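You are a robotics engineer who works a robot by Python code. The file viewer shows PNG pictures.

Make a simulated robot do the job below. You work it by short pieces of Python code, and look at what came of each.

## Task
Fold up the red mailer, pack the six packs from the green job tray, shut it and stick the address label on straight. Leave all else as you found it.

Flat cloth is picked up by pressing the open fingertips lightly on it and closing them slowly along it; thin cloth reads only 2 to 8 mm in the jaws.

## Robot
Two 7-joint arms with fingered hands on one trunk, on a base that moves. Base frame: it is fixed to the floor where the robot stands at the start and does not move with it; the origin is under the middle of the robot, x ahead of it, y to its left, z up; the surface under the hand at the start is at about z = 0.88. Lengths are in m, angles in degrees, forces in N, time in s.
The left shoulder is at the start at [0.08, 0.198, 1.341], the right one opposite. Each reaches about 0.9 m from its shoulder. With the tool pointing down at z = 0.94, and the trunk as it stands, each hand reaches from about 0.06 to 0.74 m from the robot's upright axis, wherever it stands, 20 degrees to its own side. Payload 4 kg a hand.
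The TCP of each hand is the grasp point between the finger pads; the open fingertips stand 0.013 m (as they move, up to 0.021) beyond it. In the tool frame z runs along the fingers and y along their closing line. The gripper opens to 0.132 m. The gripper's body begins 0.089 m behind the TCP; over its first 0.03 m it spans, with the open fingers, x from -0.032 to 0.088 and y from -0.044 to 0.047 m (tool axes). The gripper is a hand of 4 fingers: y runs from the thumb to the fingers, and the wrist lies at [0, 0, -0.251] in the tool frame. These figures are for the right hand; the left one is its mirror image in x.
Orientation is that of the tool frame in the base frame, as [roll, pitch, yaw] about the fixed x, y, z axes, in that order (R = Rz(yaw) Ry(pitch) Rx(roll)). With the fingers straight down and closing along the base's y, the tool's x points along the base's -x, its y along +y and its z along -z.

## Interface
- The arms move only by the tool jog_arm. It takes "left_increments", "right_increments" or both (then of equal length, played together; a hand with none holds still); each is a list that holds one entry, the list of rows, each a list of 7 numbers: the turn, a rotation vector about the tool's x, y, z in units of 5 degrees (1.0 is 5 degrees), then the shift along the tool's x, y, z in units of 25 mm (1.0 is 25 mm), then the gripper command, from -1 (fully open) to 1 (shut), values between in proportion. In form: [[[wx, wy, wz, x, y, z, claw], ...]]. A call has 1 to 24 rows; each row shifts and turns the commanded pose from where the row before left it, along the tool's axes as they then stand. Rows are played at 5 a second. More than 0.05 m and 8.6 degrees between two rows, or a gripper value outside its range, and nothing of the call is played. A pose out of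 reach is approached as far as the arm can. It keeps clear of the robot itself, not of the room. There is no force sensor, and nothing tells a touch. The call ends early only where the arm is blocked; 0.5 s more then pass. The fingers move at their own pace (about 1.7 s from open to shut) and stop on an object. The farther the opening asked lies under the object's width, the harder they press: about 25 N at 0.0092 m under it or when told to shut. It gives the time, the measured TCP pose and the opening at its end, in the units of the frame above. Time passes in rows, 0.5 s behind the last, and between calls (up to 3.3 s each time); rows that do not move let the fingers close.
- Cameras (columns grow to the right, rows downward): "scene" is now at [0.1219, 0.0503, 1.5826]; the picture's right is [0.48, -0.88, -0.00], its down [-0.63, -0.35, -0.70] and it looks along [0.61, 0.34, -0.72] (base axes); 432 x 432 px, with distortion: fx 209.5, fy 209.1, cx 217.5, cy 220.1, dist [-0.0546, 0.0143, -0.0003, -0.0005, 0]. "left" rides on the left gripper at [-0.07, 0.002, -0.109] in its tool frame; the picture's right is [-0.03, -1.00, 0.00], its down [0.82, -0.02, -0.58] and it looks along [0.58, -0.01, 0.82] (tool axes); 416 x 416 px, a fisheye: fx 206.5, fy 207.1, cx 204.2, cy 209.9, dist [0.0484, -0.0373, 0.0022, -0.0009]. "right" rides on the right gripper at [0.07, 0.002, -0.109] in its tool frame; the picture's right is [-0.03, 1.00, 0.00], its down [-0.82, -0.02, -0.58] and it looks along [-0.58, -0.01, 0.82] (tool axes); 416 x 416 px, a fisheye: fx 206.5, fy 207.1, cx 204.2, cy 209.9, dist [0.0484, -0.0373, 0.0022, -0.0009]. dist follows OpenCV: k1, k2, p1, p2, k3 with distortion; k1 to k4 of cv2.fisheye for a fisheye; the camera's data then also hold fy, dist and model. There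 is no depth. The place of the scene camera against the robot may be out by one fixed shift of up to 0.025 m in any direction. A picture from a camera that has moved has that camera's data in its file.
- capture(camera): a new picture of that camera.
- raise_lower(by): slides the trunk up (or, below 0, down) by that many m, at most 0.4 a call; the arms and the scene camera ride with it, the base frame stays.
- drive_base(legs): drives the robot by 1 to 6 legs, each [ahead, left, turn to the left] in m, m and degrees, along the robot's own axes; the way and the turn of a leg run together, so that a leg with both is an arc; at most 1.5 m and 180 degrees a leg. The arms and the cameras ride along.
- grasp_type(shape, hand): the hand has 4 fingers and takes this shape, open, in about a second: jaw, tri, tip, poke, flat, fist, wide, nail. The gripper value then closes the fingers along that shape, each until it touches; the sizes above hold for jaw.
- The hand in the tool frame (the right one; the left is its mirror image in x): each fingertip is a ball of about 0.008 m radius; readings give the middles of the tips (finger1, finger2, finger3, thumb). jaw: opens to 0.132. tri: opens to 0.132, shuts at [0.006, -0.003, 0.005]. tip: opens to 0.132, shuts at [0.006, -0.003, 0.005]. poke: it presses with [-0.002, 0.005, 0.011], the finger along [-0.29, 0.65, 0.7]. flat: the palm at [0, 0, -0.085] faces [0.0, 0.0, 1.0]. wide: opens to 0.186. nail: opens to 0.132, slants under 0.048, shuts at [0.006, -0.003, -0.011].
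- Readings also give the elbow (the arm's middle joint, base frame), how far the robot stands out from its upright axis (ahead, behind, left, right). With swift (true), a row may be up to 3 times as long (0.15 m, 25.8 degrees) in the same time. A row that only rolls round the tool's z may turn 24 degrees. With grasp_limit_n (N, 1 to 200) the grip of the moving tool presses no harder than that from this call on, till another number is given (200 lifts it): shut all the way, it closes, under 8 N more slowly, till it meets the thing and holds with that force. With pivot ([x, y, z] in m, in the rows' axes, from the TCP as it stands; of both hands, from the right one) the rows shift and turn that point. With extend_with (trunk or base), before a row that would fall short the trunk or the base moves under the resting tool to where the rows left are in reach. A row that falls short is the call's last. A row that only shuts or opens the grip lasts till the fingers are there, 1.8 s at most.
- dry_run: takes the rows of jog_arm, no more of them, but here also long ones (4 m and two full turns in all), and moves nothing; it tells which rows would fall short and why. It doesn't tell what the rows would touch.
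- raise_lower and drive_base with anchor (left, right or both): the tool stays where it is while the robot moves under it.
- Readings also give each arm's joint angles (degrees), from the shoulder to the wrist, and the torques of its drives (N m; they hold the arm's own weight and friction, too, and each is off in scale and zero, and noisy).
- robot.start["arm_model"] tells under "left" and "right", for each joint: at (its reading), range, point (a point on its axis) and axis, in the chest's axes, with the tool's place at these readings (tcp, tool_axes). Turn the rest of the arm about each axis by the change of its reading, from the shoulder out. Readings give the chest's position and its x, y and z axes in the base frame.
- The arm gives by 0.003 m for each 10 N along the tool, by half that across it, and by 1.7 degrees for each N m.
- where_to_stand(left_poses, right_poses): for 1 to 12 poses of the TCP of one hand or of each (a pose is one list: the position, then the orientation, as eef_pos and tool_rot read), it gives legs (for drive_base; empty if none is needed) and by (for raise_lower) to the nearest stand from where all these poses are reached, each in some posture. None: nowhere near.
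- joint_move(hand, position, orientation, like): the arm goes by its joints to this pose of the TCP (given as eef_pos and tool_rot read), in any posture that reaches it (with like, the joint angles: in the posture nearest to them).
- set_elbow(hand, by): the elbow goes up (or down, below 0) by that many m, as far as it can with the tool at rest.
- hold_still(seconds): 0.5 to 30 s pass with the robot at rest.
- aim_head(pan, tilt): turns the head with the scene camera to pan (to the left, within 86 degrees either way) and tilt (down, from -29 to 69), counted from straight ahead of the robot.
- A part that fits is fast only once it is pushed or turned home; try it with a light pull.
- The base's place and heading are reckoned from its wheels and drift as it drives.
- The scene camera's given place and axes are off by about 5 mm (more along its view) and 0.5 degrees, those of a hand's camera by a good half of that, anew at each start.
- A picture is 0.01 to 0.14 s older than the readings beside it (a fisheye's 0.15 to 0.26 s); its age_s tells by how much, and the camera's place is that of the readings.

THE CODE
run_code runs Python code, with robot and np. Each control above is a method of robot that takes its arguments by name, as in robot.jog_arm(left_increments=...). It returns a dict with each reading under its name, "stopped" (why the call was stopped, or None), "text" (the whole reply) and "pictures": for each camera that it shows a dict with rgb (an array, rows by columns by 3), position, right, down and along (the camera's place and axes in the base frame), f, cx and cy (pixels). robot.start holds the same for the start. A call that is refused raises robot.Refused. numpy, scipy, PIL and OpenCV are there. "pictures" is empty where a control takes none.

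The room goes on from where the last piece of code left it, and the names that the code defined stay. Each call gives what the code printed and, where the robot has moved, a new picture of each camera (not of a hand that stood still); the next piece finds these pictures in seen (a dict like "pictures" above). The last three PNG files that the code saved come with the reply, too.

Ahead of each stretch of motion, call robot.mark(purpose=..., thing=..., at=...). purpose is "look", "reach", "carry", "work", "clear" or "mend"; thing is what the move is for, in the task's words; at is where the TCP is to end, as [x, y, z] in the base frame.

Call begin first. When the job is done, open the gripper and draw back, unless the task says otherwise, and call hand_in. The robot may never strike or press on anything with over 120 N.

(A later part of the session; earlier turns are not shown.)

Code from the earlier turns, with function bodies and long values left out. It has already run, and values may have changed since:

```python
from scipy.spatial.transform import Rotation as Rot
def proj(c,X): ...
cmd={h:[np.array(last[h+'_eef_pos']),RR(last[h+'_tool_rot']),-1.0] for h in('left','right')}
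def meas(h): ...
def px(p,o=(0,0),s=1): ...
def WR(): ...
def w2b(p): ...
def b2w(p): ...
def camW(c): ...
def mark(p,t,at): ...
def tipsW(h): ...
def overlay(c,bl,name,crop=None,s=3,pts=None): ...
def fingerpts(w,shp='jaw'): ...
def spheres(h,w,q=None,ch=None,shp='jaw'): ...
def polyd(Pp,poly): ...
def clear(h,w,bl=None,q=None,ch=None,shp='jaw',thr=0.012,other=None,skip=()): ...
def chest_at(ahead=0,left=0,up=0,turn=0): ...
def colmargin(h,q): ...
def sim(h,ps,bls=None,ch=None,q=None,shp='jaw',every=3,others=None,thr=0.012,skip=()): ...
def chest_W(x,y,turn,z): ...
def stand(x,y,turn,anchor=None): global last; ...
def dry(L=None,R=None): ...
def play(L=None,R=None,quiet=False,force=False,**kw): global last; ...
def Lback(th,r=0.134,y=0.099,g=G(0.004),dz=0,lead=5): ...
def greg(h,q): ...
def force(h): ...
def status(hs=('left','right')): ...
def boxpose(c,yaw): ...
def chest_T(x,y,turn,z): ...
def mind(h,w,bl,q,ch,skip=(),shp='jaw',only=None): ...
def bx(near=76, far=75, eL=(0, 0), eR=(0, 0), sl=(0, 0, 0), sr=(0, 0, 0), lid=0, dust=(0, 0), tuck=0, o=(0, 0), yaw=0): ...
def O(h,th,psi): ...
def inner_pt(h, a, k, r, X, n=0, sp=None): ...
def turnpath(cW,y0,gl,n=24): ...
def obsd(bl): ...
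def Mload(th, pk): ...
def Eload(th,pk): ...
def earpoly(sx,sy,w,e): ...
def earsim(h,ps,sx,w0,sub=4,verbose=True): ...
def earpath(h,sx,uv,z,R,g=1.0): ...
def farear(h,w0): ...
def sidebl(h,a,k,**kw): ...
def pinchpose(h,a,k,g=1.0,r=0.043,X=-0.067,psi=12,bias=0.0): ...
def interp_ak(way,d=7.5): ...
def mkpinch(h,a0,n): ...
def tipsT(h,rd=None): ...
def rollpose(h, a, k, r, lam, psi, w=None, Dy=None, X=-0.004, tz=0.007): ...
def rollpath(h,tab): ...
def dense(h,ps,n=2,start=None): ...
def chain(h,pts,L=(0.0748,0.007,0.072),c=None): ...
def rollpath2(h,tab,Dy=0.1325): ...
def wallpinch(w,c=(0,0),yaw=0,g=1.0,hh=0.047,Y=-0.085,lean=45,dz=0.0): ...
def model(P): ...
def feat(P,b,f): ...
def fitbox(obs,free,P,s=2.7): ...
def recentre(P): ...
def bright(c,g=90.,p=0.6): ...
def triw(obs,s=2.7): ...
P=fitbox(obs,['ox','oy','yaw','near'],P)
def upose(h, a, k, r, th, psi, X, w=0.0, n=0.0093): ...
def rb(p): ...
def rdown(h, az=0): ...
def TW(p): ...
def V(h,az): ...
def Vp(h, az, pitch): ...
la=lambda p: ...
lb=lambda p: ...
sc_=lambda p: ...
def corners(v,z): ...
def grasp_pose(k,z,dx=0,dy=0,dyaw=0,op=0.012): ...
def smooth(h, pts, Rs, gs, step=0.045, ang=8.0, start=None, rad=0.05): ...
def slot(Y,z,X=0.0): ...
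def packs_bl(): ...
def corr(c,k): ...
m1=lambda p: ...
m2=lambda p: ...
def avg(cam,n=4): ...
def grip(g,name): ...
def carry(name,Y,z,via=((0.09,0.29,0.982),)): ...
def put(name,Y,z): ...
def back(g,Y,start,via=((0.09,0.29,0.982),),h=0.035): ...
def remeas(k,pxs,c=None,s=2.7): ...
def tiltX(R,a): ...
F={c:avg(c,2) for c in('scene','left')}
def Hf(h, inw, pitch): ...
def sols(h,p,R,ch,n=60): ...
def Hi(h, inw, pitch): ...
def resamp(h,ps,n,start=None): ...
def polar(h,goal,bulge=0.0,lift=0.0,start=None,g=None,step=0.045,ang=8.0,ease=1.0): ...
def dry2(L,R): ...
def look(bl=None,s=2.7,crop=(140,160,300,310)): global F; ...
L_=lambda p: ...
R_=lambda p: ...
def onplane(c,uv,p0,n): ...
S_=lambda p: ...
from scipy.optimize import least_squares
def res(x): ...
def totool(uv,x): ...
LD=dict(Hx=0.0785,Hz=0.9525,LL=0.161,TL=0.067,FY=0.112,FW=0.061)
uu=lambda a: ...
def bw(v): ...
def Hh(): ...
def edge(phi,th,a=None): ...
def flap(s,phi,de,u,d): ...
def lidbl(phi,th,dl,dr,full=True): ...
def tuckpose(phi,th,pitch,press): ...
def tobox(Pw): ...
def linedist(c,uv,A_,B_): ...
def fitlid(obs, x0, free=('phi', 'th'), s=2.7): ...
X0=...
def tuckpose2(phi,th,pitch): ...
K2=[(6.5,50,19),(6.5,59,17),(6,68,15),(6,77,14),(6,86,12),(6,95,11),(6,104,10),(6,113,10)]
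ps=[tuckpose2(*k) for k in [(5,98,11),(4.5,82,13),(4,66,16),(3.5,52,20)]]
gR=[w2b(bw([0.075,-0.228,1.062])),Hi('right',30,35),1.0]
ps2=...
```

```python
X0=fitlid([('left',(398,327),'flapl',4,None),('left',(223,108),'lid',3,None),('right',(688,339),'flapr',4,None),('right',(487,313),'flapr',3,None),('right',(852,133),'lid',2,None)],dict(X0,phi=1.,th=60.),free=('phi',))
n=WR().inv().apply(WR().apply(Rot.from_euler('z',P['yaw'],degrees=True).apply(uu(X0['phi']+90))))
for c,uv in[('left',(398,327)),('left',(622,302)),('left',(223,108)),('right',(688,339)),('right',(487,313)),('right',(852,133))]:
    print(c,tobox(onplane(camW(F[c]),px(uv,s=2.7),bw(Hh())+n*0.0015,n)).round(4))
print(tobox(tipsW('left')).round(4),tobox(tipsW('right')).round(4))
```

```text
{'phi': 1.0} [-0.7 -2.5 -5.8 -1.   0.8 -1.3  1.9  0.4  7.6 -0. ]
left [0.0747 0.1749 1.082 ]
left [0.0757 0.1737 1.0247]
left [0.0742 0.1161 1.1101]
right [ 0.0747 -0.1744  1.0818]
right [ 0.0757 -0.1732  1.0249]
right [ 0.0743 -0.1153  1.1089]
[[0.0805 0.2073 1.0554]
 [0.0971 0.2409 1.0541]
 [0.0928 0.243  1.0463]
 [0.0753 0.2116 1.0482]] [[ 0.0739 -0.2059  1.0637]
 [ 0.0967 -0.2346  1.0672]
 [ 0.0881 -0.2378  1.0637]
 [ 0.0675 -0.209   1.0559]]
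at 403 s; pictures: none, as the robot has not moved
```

```python
LD.update(FY=0.113,LL=0.160)
SG={'left':1,'right':-1}
def flap_edge(h,phi,de,press,inw=30,u=0.100,pitch=35):
    s=SG[h]; R=Hi(h,inw,pitch); sy=-np.sign(R.apply([0,1,0])[2]); cp=[-s*0.028,sy*0.0187,-0.013]
    return [w2b(bw(flap(s,phi,de,u,LD['FW'])+[0,-s*press,0]))-R.apply(cp),R,1.0]
def flap_tip(h,phi,de,press,inw=30,u=0.108,d=0.041,pitch=35):
    s=SG[h]; R=Hi(h,inw,pitch); nout=np.array([0,s*np.sin(np.radians(de)),0])-np.cos(np.radians(de))*uu(phi+90)
    return [w2b(bw(flap(s,phi,de,u,d)+nout*(0.010-press)))-R.apply([-s*0.018,0,0.005]),R,1.0]
A1=[(1,0,-0.012),(1,0,-0.003),(3,0.5,0.0),(6.5,2,0.001),(10,3.5,0.002),(13,5,0.003),(14,10,0.005),(13.5,18,0.006),(13,26,0.006),(12,35,0.005)]
A2=[(11,45,0.004),(10,54,0.004)]
A3=[(9,63,0.003,30),(8,73,0.003,31),(8,83,0.003,32),(8,92,0.003,33),(9,100,0.003,34)]
A4=[(15,101,0.003,36),(22,101,0.003,38),(29,101,0.003,41),(36,100,0.003,43),(43,99,0.003,45),(50,98,0.003,46),(56,97,0.003,47),(60,97,0.003,47)]
for h in('left','right'):
    ps=[flap_edge(h,*a) for a in A1+A2]+[flap_tip(h,*a) for a in A3+A4]
    sim(h,ps,[lidbl(a[0],62,a[1],a[1]) for a in A1+A2+A3+A4],every=1 if h=='left' else 5,thr=0.012 if h=='left' else -0.006)
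```

```text
l 0 [0.102 0.203 1.06 ] [ 15 -21  74  54  61 -79 -24]   dist-flapl 11
l 1 [0.102 0.194 1.06 ] [ 14 -21  74  55  60 -79 -23]   dist-flapl 3
l 2 [0.098 0.191 1.06 ] [ 14 -23  74  56  60 -79 -23]   dist-flapl 1
l 3 [0.091 0.19  1.059] [ 14 -25  75  57  60 -79 -22]   dist-flapl 0
l 4 [0.083 0.188 1.058] [ 14 -27  76  59  60 -79 -22]   dist-flapl -1
l 5 [0.076 0.187 1.057] [ 14 -29  76  60  60 -79 -23]   dist-flapl -2
l 6 [0.07  0.184 1.055] [ 14 -31  76  62  60 -79 -23]   dist-flapl -4
l 7 [0.063 0.181 1.053] [ 14 -33  77  63  59 -78 -23]   dist-flapl -5
l 8 [0.056 0.178 1.052] [ 13 -35  77  65  59 -78 -23]   dist-flapl -5
l 9 [0.049 0.174 1.051] [ 13 -36  77  66  59 -78 -22]  COLUMN 0.011 dist-flapl -4
l 10 [0.043 0.168 1.05 ] [ 12 -38  78  68  58 -77 -22]  COLUMN 0.006 dist-flapl -3
l 11 [0.039 0.16  1.05 ] [ 11 -40  78  69  57 -76 -21]  COLUMN 0.001 dist-flapl -3
l 12 [0.028 0.157 1.057] [ 11 -43  79  72  57 -77 -20]  COLUMN 0.000 dist-flapl -2
l 13 [0.026 0.151 1.057] [ 10 -43  79  72  57 -77 -20]  COLUMN 0.000 tip-flapl -2
l 14 [0.024 0.144 1.057] [ 10 -43  79  72  58 -78 -21]  COLUMN 0.000 tip-flapl -3
l 15 [0.023 0.137 1.057] [  9 -43  79  72  58 -78 -21]  COLUMN 0.002 tip-flapl -4
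l 16 [0.021 0.132 1.056] [  9 -43  79  72  58 -78 -21]  COLUMN 0.003 mid-tuck 9 | tip-flapl -5
l 17 [0.012 0.13  1.049] [ 10 -44  79  73  61 -79 -24]  COLUMN 0.000 mid-tuck 7 | tip-flapl -5
l 18 [0.002 0.13  1.04 ] [ 11 -45  78  73  64 -80 -27]  COLUMN 0.000 mid-tuck 6 | tip-flapl -5
l 19 [-0.007  0.129  1.03 ] [ 12 -45  77  73  67 -83 -31]  COLUMN 0.000 mid-tuck 6 | tip-flapl -6
l 20 [-0.015  0.13   1.018] [ 13 -45  75  72  70 -84 -34]  COLUMN 0.000 mid-tuck 7 | tip-flapl -6
l 21 [-0.021  0.13   1.006] [ 15 -45  74  71  72 -85 -37]  COLUMN 0.000 mid-lid 9 | mid-tuck 8 | tip-flapl -6
l 22 [-0.027  0.13   0.993] [ 15 -45  73  71  73 -85 -40]  COLUMN 0.000 mid-lid 6 | mid-tuck 9 | tip-flapl -6
l 23 [-0.03   0.131  0.981] [ 16 -44  71  70  74 -85 -42]  COLUMN 0.000 dist-outerR 9 | tip-innerR 9 | mid-lid 4 | mid-tuck 10 | tip-flapl -6
l 24 [-0.031  0.131  0.973] [ 16 -44  70  69  74 -84 -43]  COLUMN 0.000 dist-outerR 1 | tip-innerR 1 | mid-lid 4 | mid-tuck 12 | tip-flapl -6
r 0 [ 0.11  -0.196  1.06 ] [ 15 -17  71  54  62 -81 -24]   
r 5 [ 0.084 -0.182  1.057] [ 14 -25  73  60  61 -81 -23]   
r 10 [ 0.05  -0.164  1.05 ] [ 12 -35  75  67  60 -79 -22]  COLUMN 0.014 
r 11 [ 0.045 -0.156  1.05 ] [ 11 -36  76  69  59 -79 -22]  COLUMN 0.010 
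r 12 [ 0.034 -0.154  1.057] [ 11 -39  77  71  59 -80 -21]  COLUMN 0.002 
r 13 [ 0.033 -0.148  1.057] [ 10 -39  77  71  60 -80 -21]  COLUMN 0.001 
r 14 [ 0.03  -0.141  1.057] [ 10 -40  77  72  60 -80 -21]  COLUMN 0.001 
r 15 [ 0.029 -0.134  1.057] [  9 -40  77  72  60 -80 -22]  COLUMN 0.003 
r 16 [ 0.027 -0.128  1.056] [  9 -40  77  72  61 -81 -22]  COLUMN 0.004 
r 17 [ 0.017 -0.128  1.049] [ 10 -41  76  72  63 -82 -25]  COLUMN 0.001 
r 18 [ 0.007 -0.128  1.04 ] [ 11 -42  76  73  66 -83 -27]  COLUMN 0.000 
r 19 [-0.002 -0.127  1.03 ] [ 12 -42  75  72  69 -85 -31]  COLUMN 0.000 
r 20 [-0.01  -0.128  1.018] [ 14 -42  74  72  72 -87 -34]  COLUMN 0.000 
r 21 [-0.016 -0.128  1.006] [ 15 -41  72  71  74 -88 -37]  COLUMN 0.001 
r 22 [-0.021 -0.129  0.993] [ 15 -41  71  70  75 -88 -40]  COLUMN 0.002 
r 23 [-0.024 -0.13   0.981] [ 16 -40  69  69  76 -88 -42]  COLUMN 0.004 
r 24 [-0.026 -0.13   0.973] [ 16 -40  68  69  76 -87 -43]  COLUMN 0.005
at 403 s; pictures: none, as the robot has not moved
```

```python
mark('reach','dust flaps of the mailer',b2w(cmd['right'][0]))
stand(-0.592,0,0,anchor='both')
look(lidbl(1,62,0,0))
for h in('left','right'):
    ps=[flap_edge(h,*a,u=0.106) for a in A1+A2]+[flap_tip(h,*a,u=0.11) for a in A3+A4]
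    sim(h,ps,None,every=6)
```

```text
[-0.053 -0.001 -0.1  ] head pan, tilt: [0.0, 47.9]
left W [0.0746 0.2324 1.0527] err [-0.4  0.4 -2.3] rot [0.  0.2 0.1] w 0.0 q [ 18 -13  70  49  63 -80 -27] pushes [-2.   0.5  1. ]
right W [ 0.0771 -0.2215  1.0612] err [ 0.4  3.9 -0.8] rot [-0.   0.  -0.2] w 0.0 q [ 17 -11  68  50  64 -82 -26] pushes [-2.7 -0.   1.2]
t 405.1 chestW [-0.589 -0.001  1.377] stopped None
l 0 [0.102 0.203 1.066] [ 14  -7  68  45  59 -77 -24]   
l 6 [0.068 0.184 1.061] [ 12 -18  72  52  58 -77 -22]   
l 12 [0.028 0.157 1.059] [ 10 -30  77  61  56 -76 -20]   
l 18 [0.001 0.13  1.042] [  9 -33  76  63  62 -79 -26]   
l 24 [-0.033  0.131  0.974] [ 14 -32  68  60  73 -82 -42]   
r 0 [ 0.11  -0.196  1.066] [ 13  -3  65  45  61 -78 -25]   
r 6 [ 0.076 -0.179  1.061] [ 12 -14  69  52  60 -79 -23]   
r 12 [ 0.034 -0.154  1.059] [  9 -26  74  61  58 -78 -20]   
r 18 [ 0.006 -0.128  1.042] [  9 -29  73  63  64 -82 -27]   
r 24 [-0.027 -0.13   0.974] [ 14 -29  66  60  74 -85 -43]
at 405 s; pictures: scene, a.png, b.png, c.png
```

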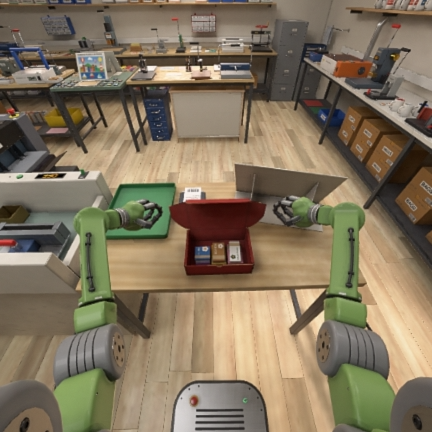

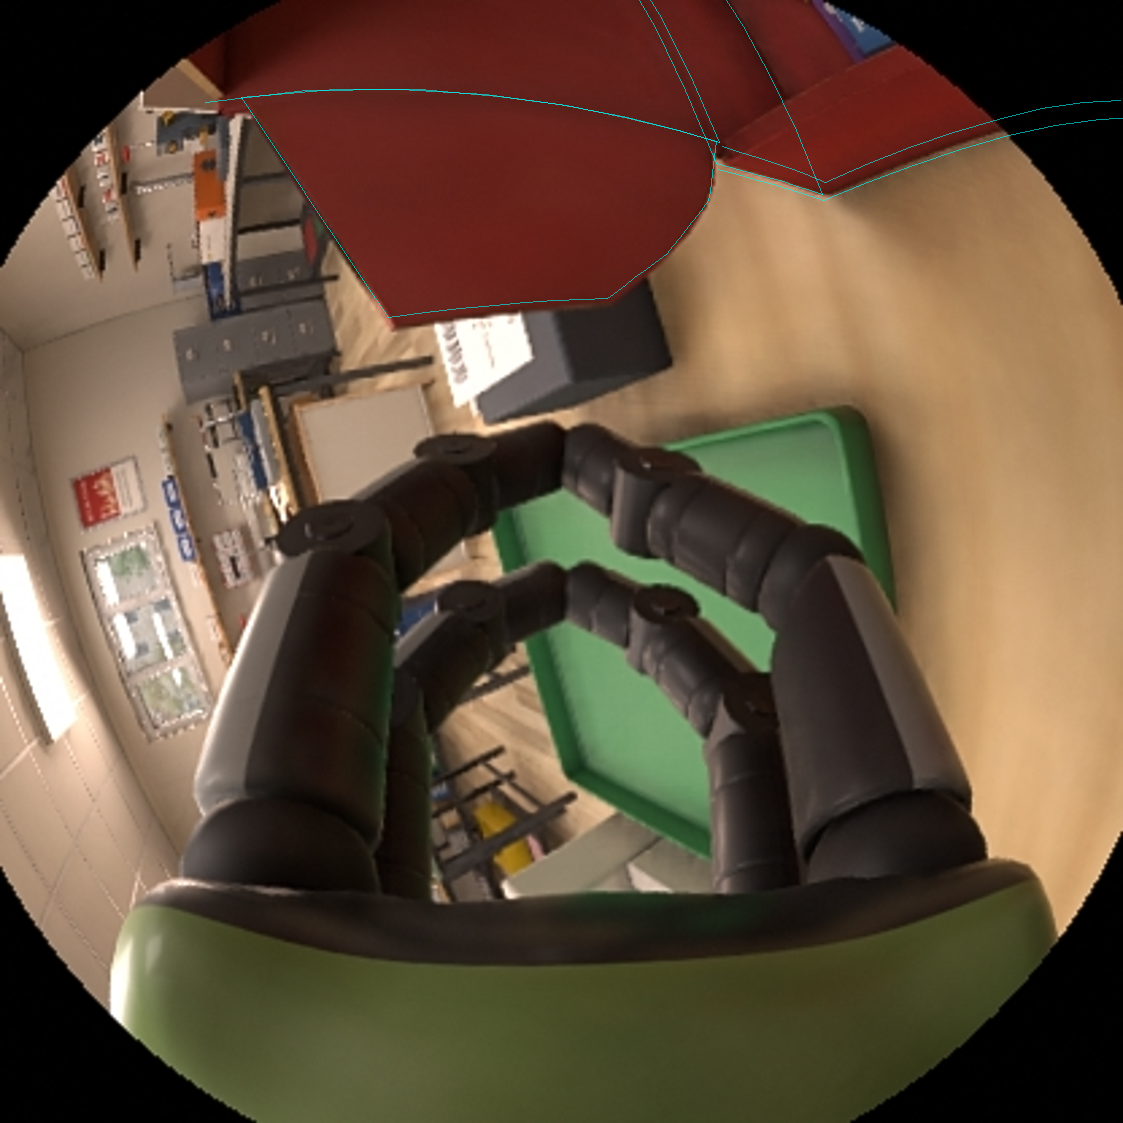

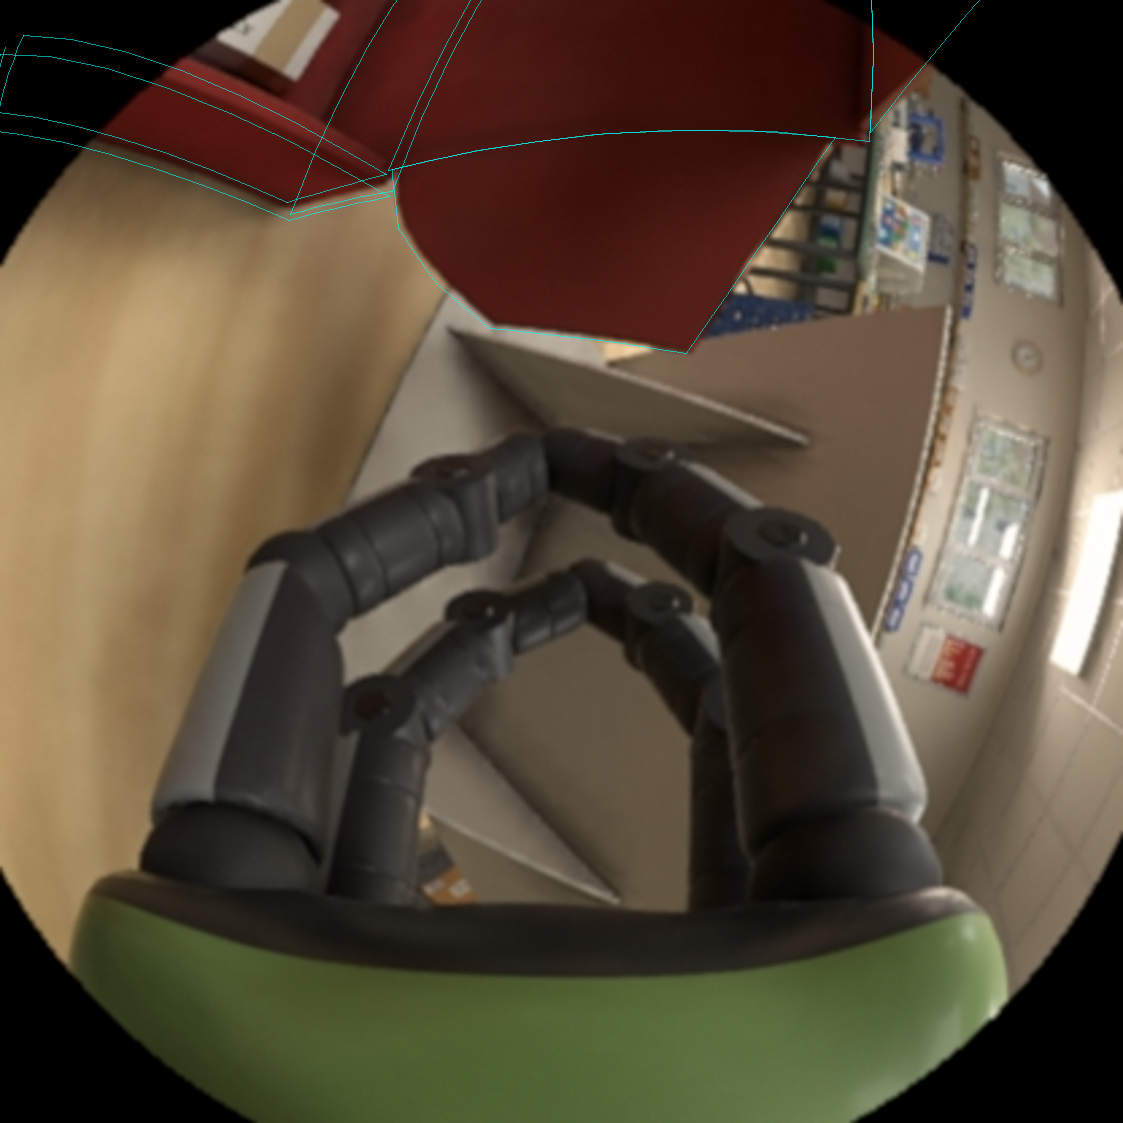

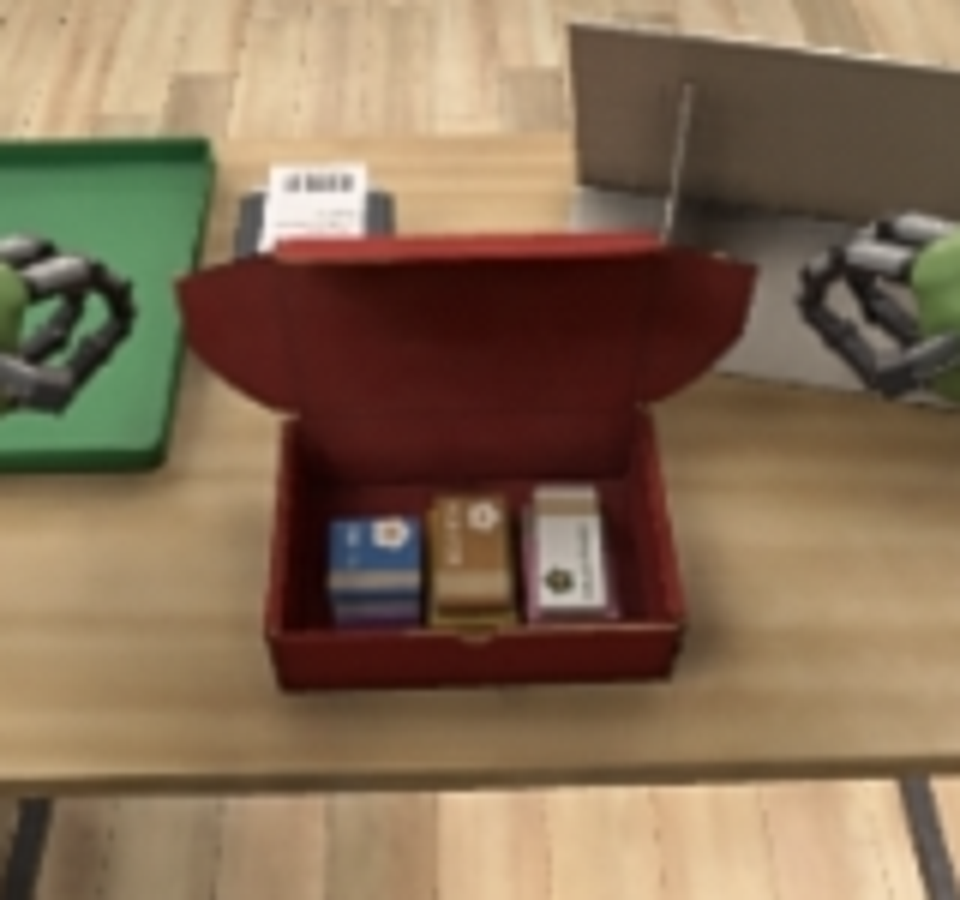

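```python
OFF={'left':np.array([0,0.0008,0.001]),'right':np.array([-0.001,-0.002,0])}
def off(h,ps): return [[p[0]+WR().apply(OFF[h]),p[1],p[2]] for p in ps]
pp={h:off(h,[flap_edge(h,*a,u=0.106) for a in A1]) for h in SG}
mark('work','dust flaps of the mailer',b2w(flap_tip('right',*A3[-1])[0]))
play(L=pp['left'],R=pp['right']); look(lidbl(12,62,35,35),crop=(140,150,300,290))
```

```text
left W [0.0462 0.175  1.0576] err [-2.   0.6 -0.2] rot [ 0.   0.2 -0.1] w 0.0 q [ 12 -23  74  57  58 -77 -21] pushes [ 1.2 -3.7 -1.4]
right W [ 0.0524 -0.168   1.0592] err [-2.   3.3  2.4] rot [-0.2 -0.1 -0.1] w 0.0 q [ 11 -21  72  57  59 -78 -22] pushes [ 2.2  4.  -2.9]
t 407.6 chestW [-0.593 -0.002  1.377] stopped None
at 408 s; pictures: scene, right, left, a.png, b.png, c.png
```

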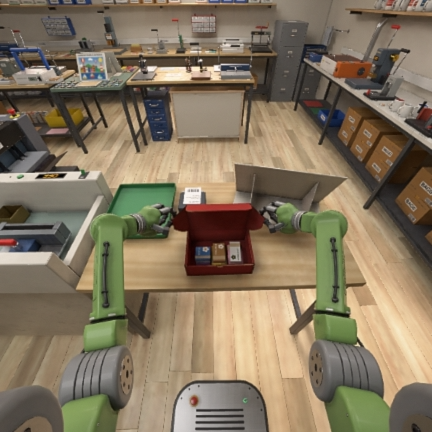

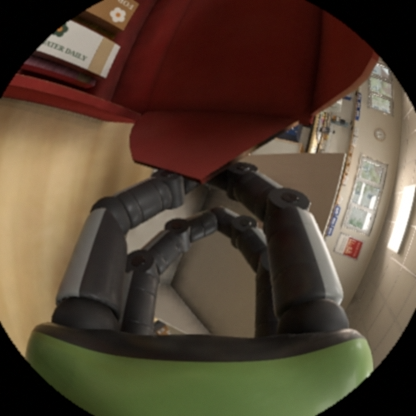

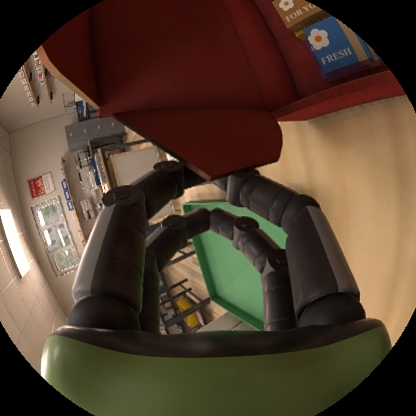

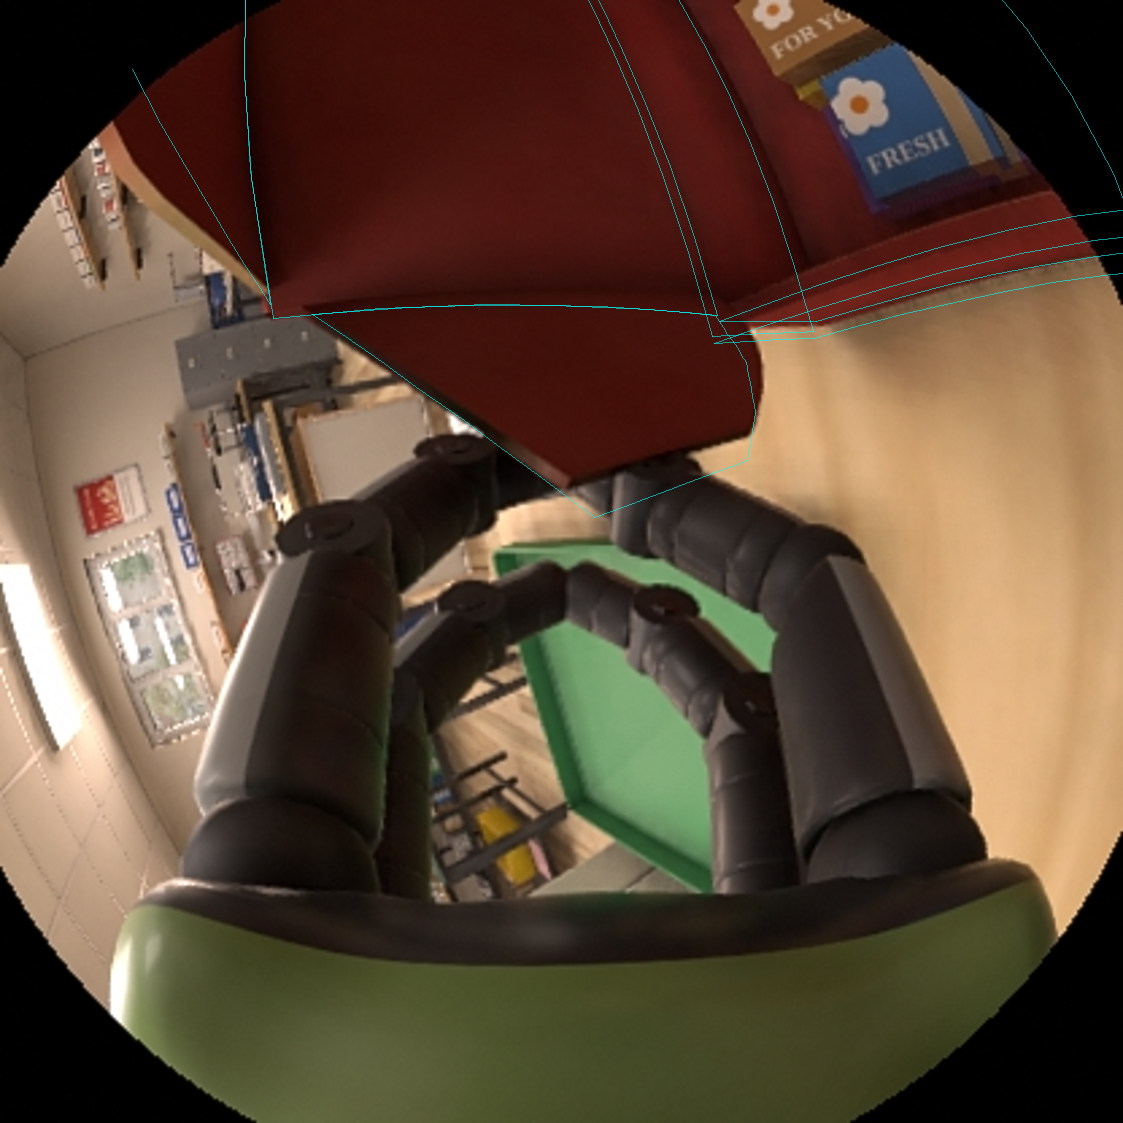

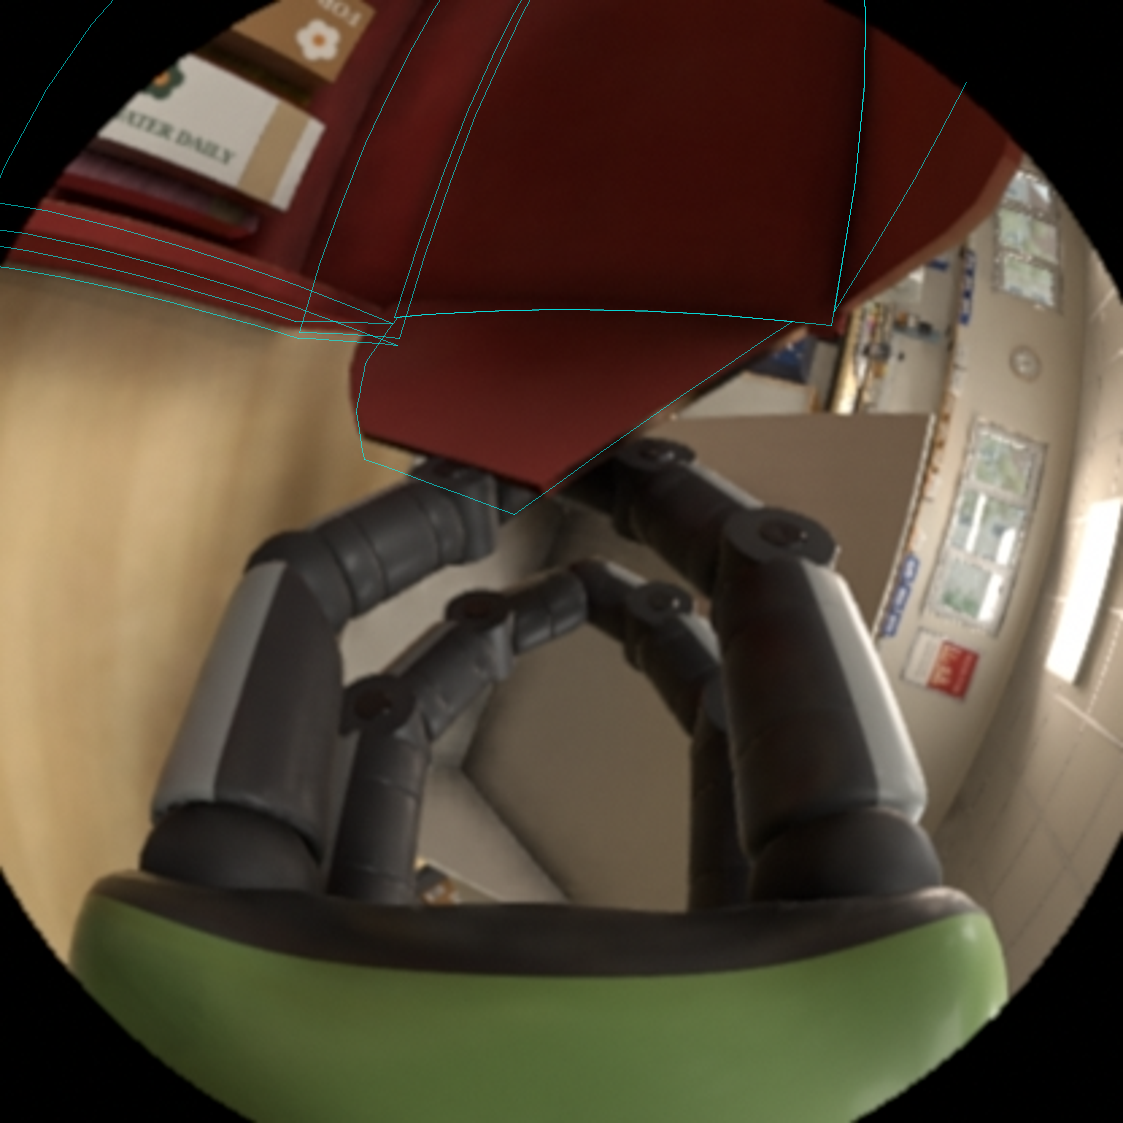

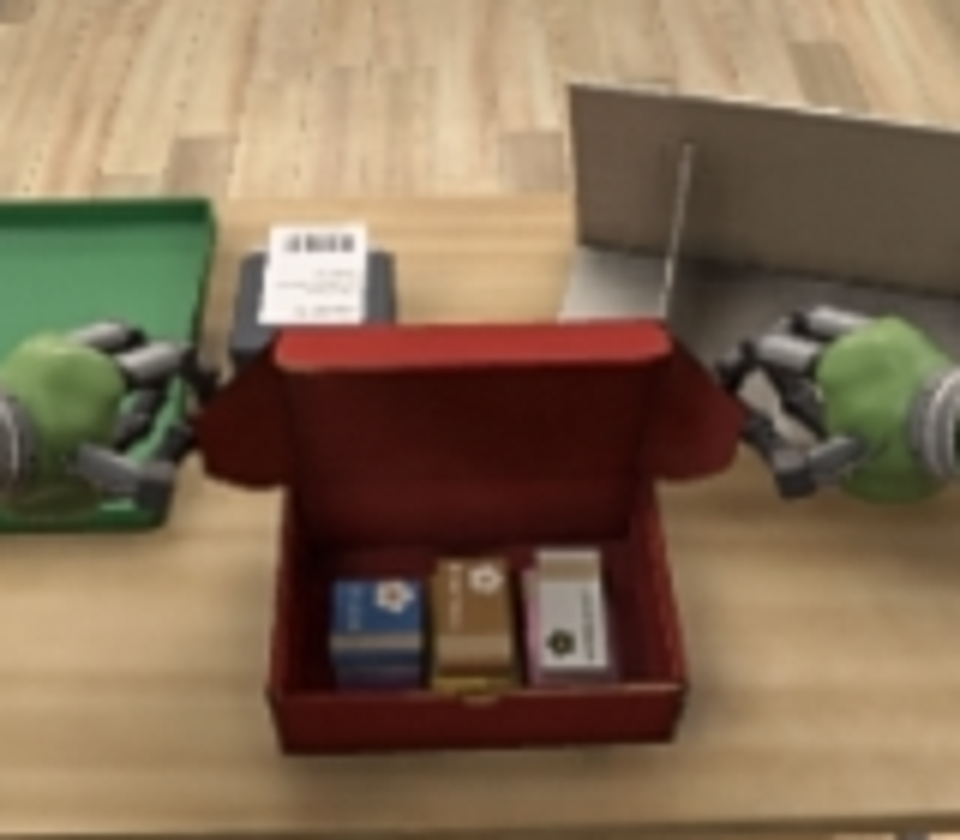

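```python
A2=[(11,48,0.002),(10.5,57,0.002)]
A3=[(10,66,0.001,30),(9.5,75,0.001,31),(9,84,0.001,32),(9,93,0.001,33),(10,100,0.001,34)]
pp={h:off(h,[flap_edge(h,*a,u=0.106) for a in A2]+[flap_tip(h,*a,u=0.112,d=0.037) for a in A3]) for h in SG}
print(np.round([b2w(p[0]) for p in pp['left']],4))
play(L=pp['left'],R=pp['right']); look(lidbl(10,62,100,100),crop=(140,150,300,290))
```

```text
[[0.0398 0.1681 1.0568]
 [0.0351 0.1604 1.0563]
 [0.0286 0.1564 1.0614]
 [0.0267 0.1513 1.0613]
 [0.0256 0.1457 1.0614]
 [0.0245 0.1398 1.0611]
 [0.0225 0.135  1.0601]]
left W [0.0212 0.1364 1.0592] err [-1.3  1.4 -0.9] rot [0.2 0.1 0.2] w 0.0 q [  8 -30  76  62  58 -78 -21] pushes [-1.4 -3.3  0.8]
right W [ 0.0254 -0.1285  1.0591] err [-1.7  4.5  0. ] rot [-0.3 -0.1 -0.2] w 0.0 q [  7 -27  74  62  59 -80 -21] pushes [ 0.1  3.5 -0.2]
t 409.5 chestW [-0.592 -0.003  1.377] stopped None
at 409 s; pictures: scene, right, left, a.png, b.png, c.png
```

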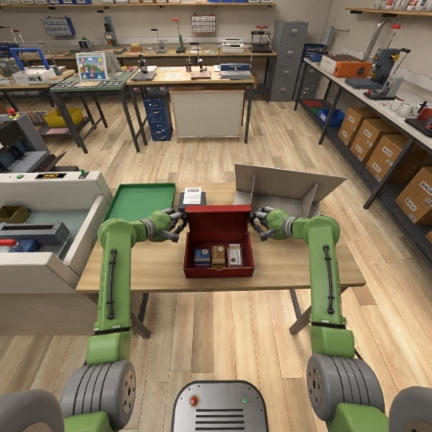

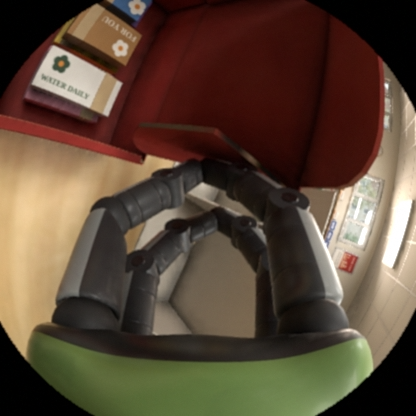

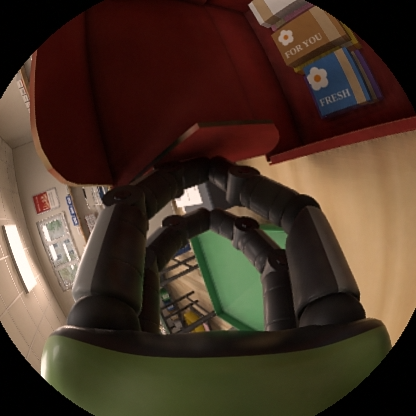

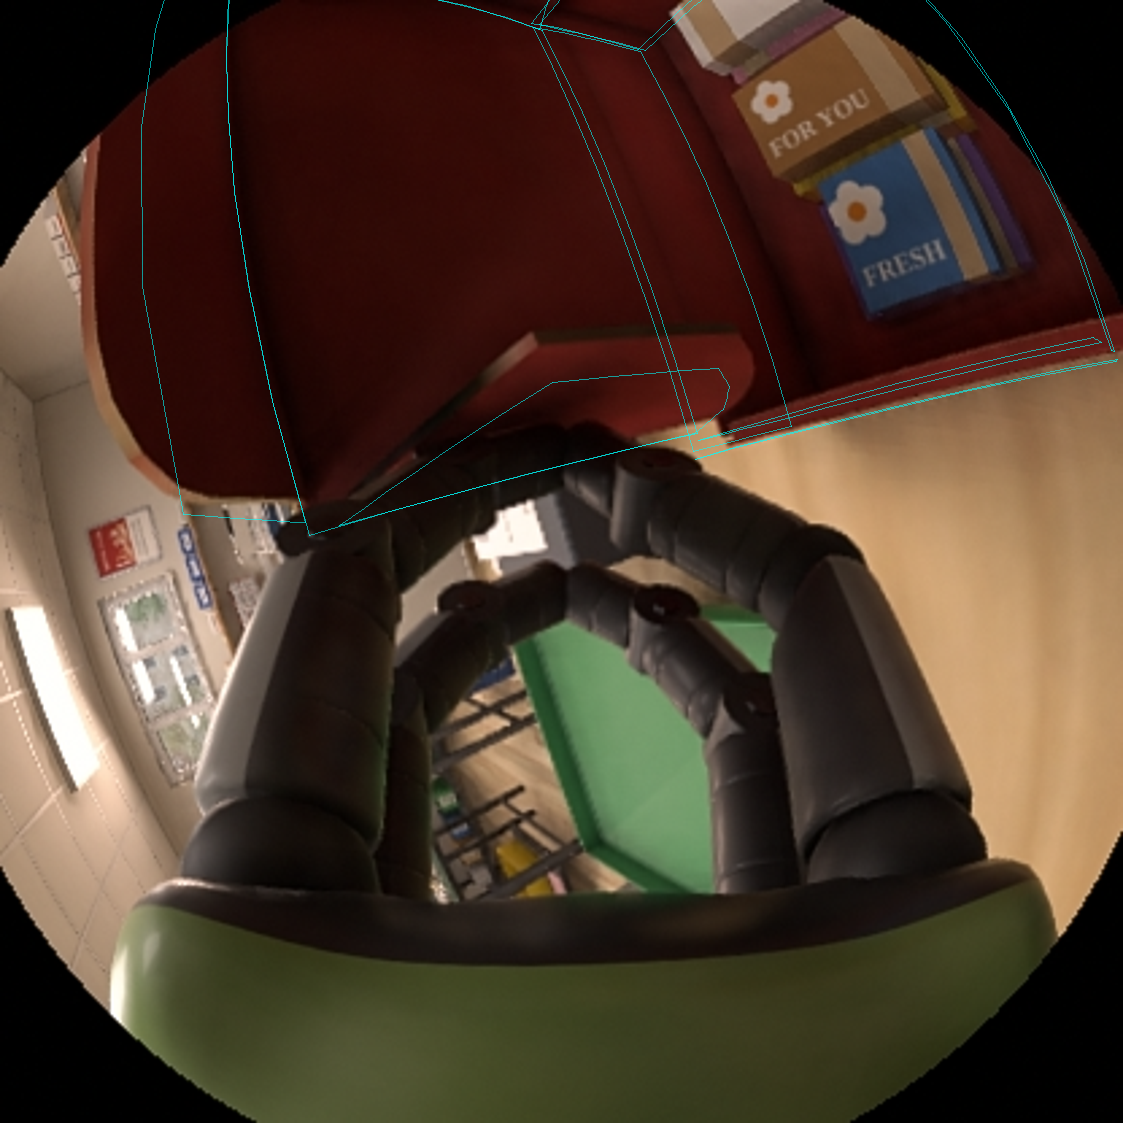

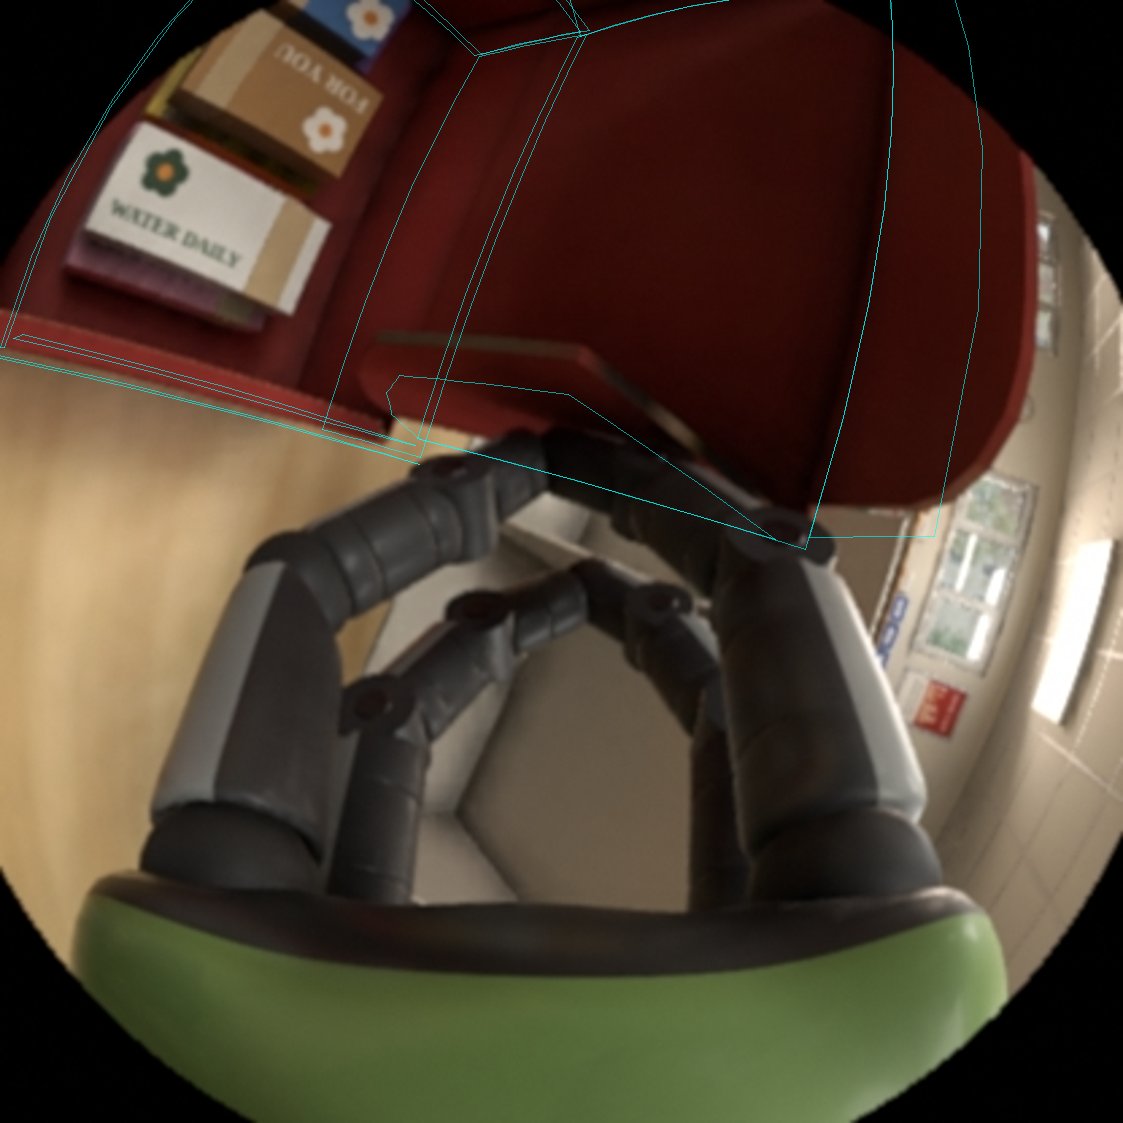

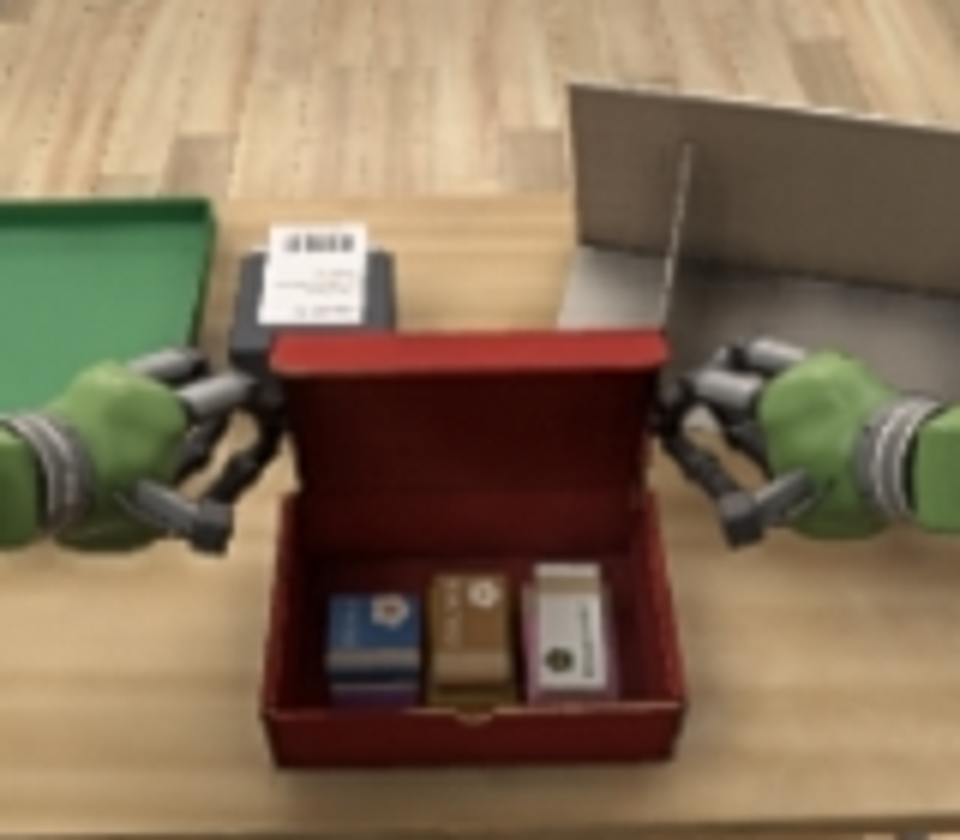

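```python
def fitall(obs,x0,free,s=2.7):
    global P
    x0=dict(x0); x0.update(ox=P['ox']*1000,oy=P['oy']*1000,yaw=P['yaw']); P0=dict(P)
    def setp(x): P.update(ox=x['ox']/1000,oy=x['oy']/1000,yaw=x['yaw'])
    def res(v):
        x=dict(x0); x.update({k:x0[k]+d for k,d in zip(free,v)}); setp(x); b=lidbl(x['phi'],x['th'],x['dl'],x['dr']); out=[]
        for c,uv,k,i,j in obs:
            if j is None: out+=list(proj(camW(F[c]),b[k][i]).ravel()-px(uv,s=s))
            else: out.append(linedist(F[c],px(uv,s=s),b[k][i],b[k][j]))
        return np.r_[out,np.array(v)*0.01]
    r=least_squares(res,np.ones(len(free))*0.5,loss='soft_l1',diff_step=1e-2); x0.update({k:x0[k]+d for k,d in zip(free,r.x)}); setp(x0)
    print({k:round(float(x0[k]),1) for k in free},np.round(r.fun[:-len(free)],1)); return x0
overlay(bright(F['left'],120,0.6),None,'a.png',(200,60,416,200),5.4); overlay(bright(F['right'],120,0.6),None,'b.png',(0,60,216,200),5.4);
```

```text
at 409 s; pictures: a.png, b.png
```

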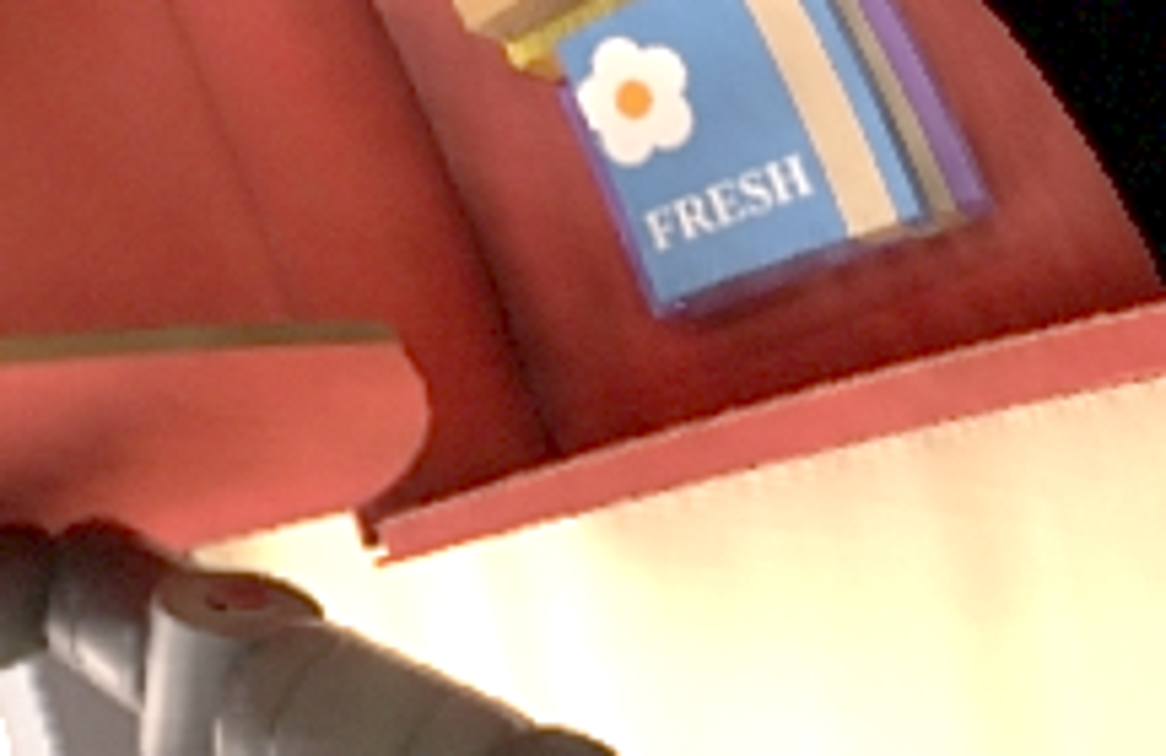

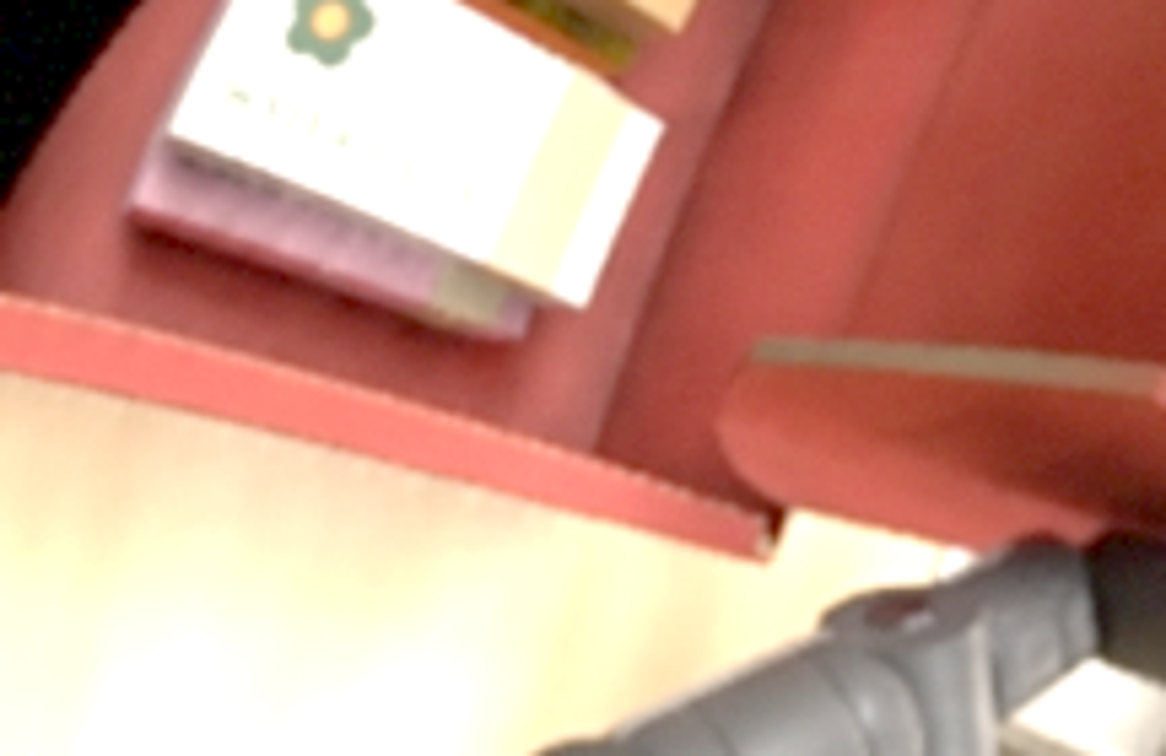

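```python
obs=[('left',(729,445.5),'outerR',3,None),('left',(920,395.5),'outerR',2,3),('left',(1120,351),'outerR',2,3),('left',(920,362),'innerR',0,1),('left',(1120,313),'innerR',0,1),
('right',(383.5,443),'outerL',3,None),('right',(190,389.5),'outerL',2,3),('right',(2.5,348),'outerL',2,3),('right',(190,358),'innerL',0,1),('right',(2.5,308.5),'innerL',0,1),
('left',(535,338),'flapl',4,None),('left',(737,329),'flapl',3,None),('right',(585,349),'flapr',4,None),('right',(378,337),'flapr',3,None),('left',(308,500),'tuck',0,None),('right',(808,505),'tuck',1,None),
('left',(85,280),'tuck',2,3),('right',(1030,280),'tuck',2,3)]
Pold=dict(P)
X0=fitall(obs,dict(phi=6,th=58,dl=105,dr=105),('ox','oy','yaw','phi','th','dl','dr'))
b=lidbl(X0['phi'],X0['th'],X0['dl'],X0['dr']); overlay(F['left'],b,'a.png',None,2.7); overlay(F['right'],b,'b.png',None,2.7)
for h in SG:
    p,R=meas(h); t=tobox(b2w(p+R.apply([-SG[h]*0.018,0,0.005]))); v=t-Hh(); print(h,t.round(4),'u',(v@uu(X0['phi'])).round(4),'d',(v@uu(X0['phi']+90)).round(4))
```

```text
{'ox': -23.7, 'oy': 1.2, 'yaw': 1.1, 'phi': 5.2, 'th': 62.4, 'dl': 106.0, 'dr': 104.5} [ 0.8  1.9  3.2  4.9 -6.4 -8.2 -0.2  3.7 -3.8 -2.8  6.1  6.6  0.3 -0.2
 -0.1  0.2 -0.5  0.2  0.5 -0.4 -2.7  8.8  2.8 10.8  1.3 -1.5]
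left [0.0408 0.1171 1.0563] u 0.1068 d 0.0281
right [ 0.0401 -0.1134  1.0561] u 0.1067 d 0.0289
at 409 s; pictures: a.png, b.png
```

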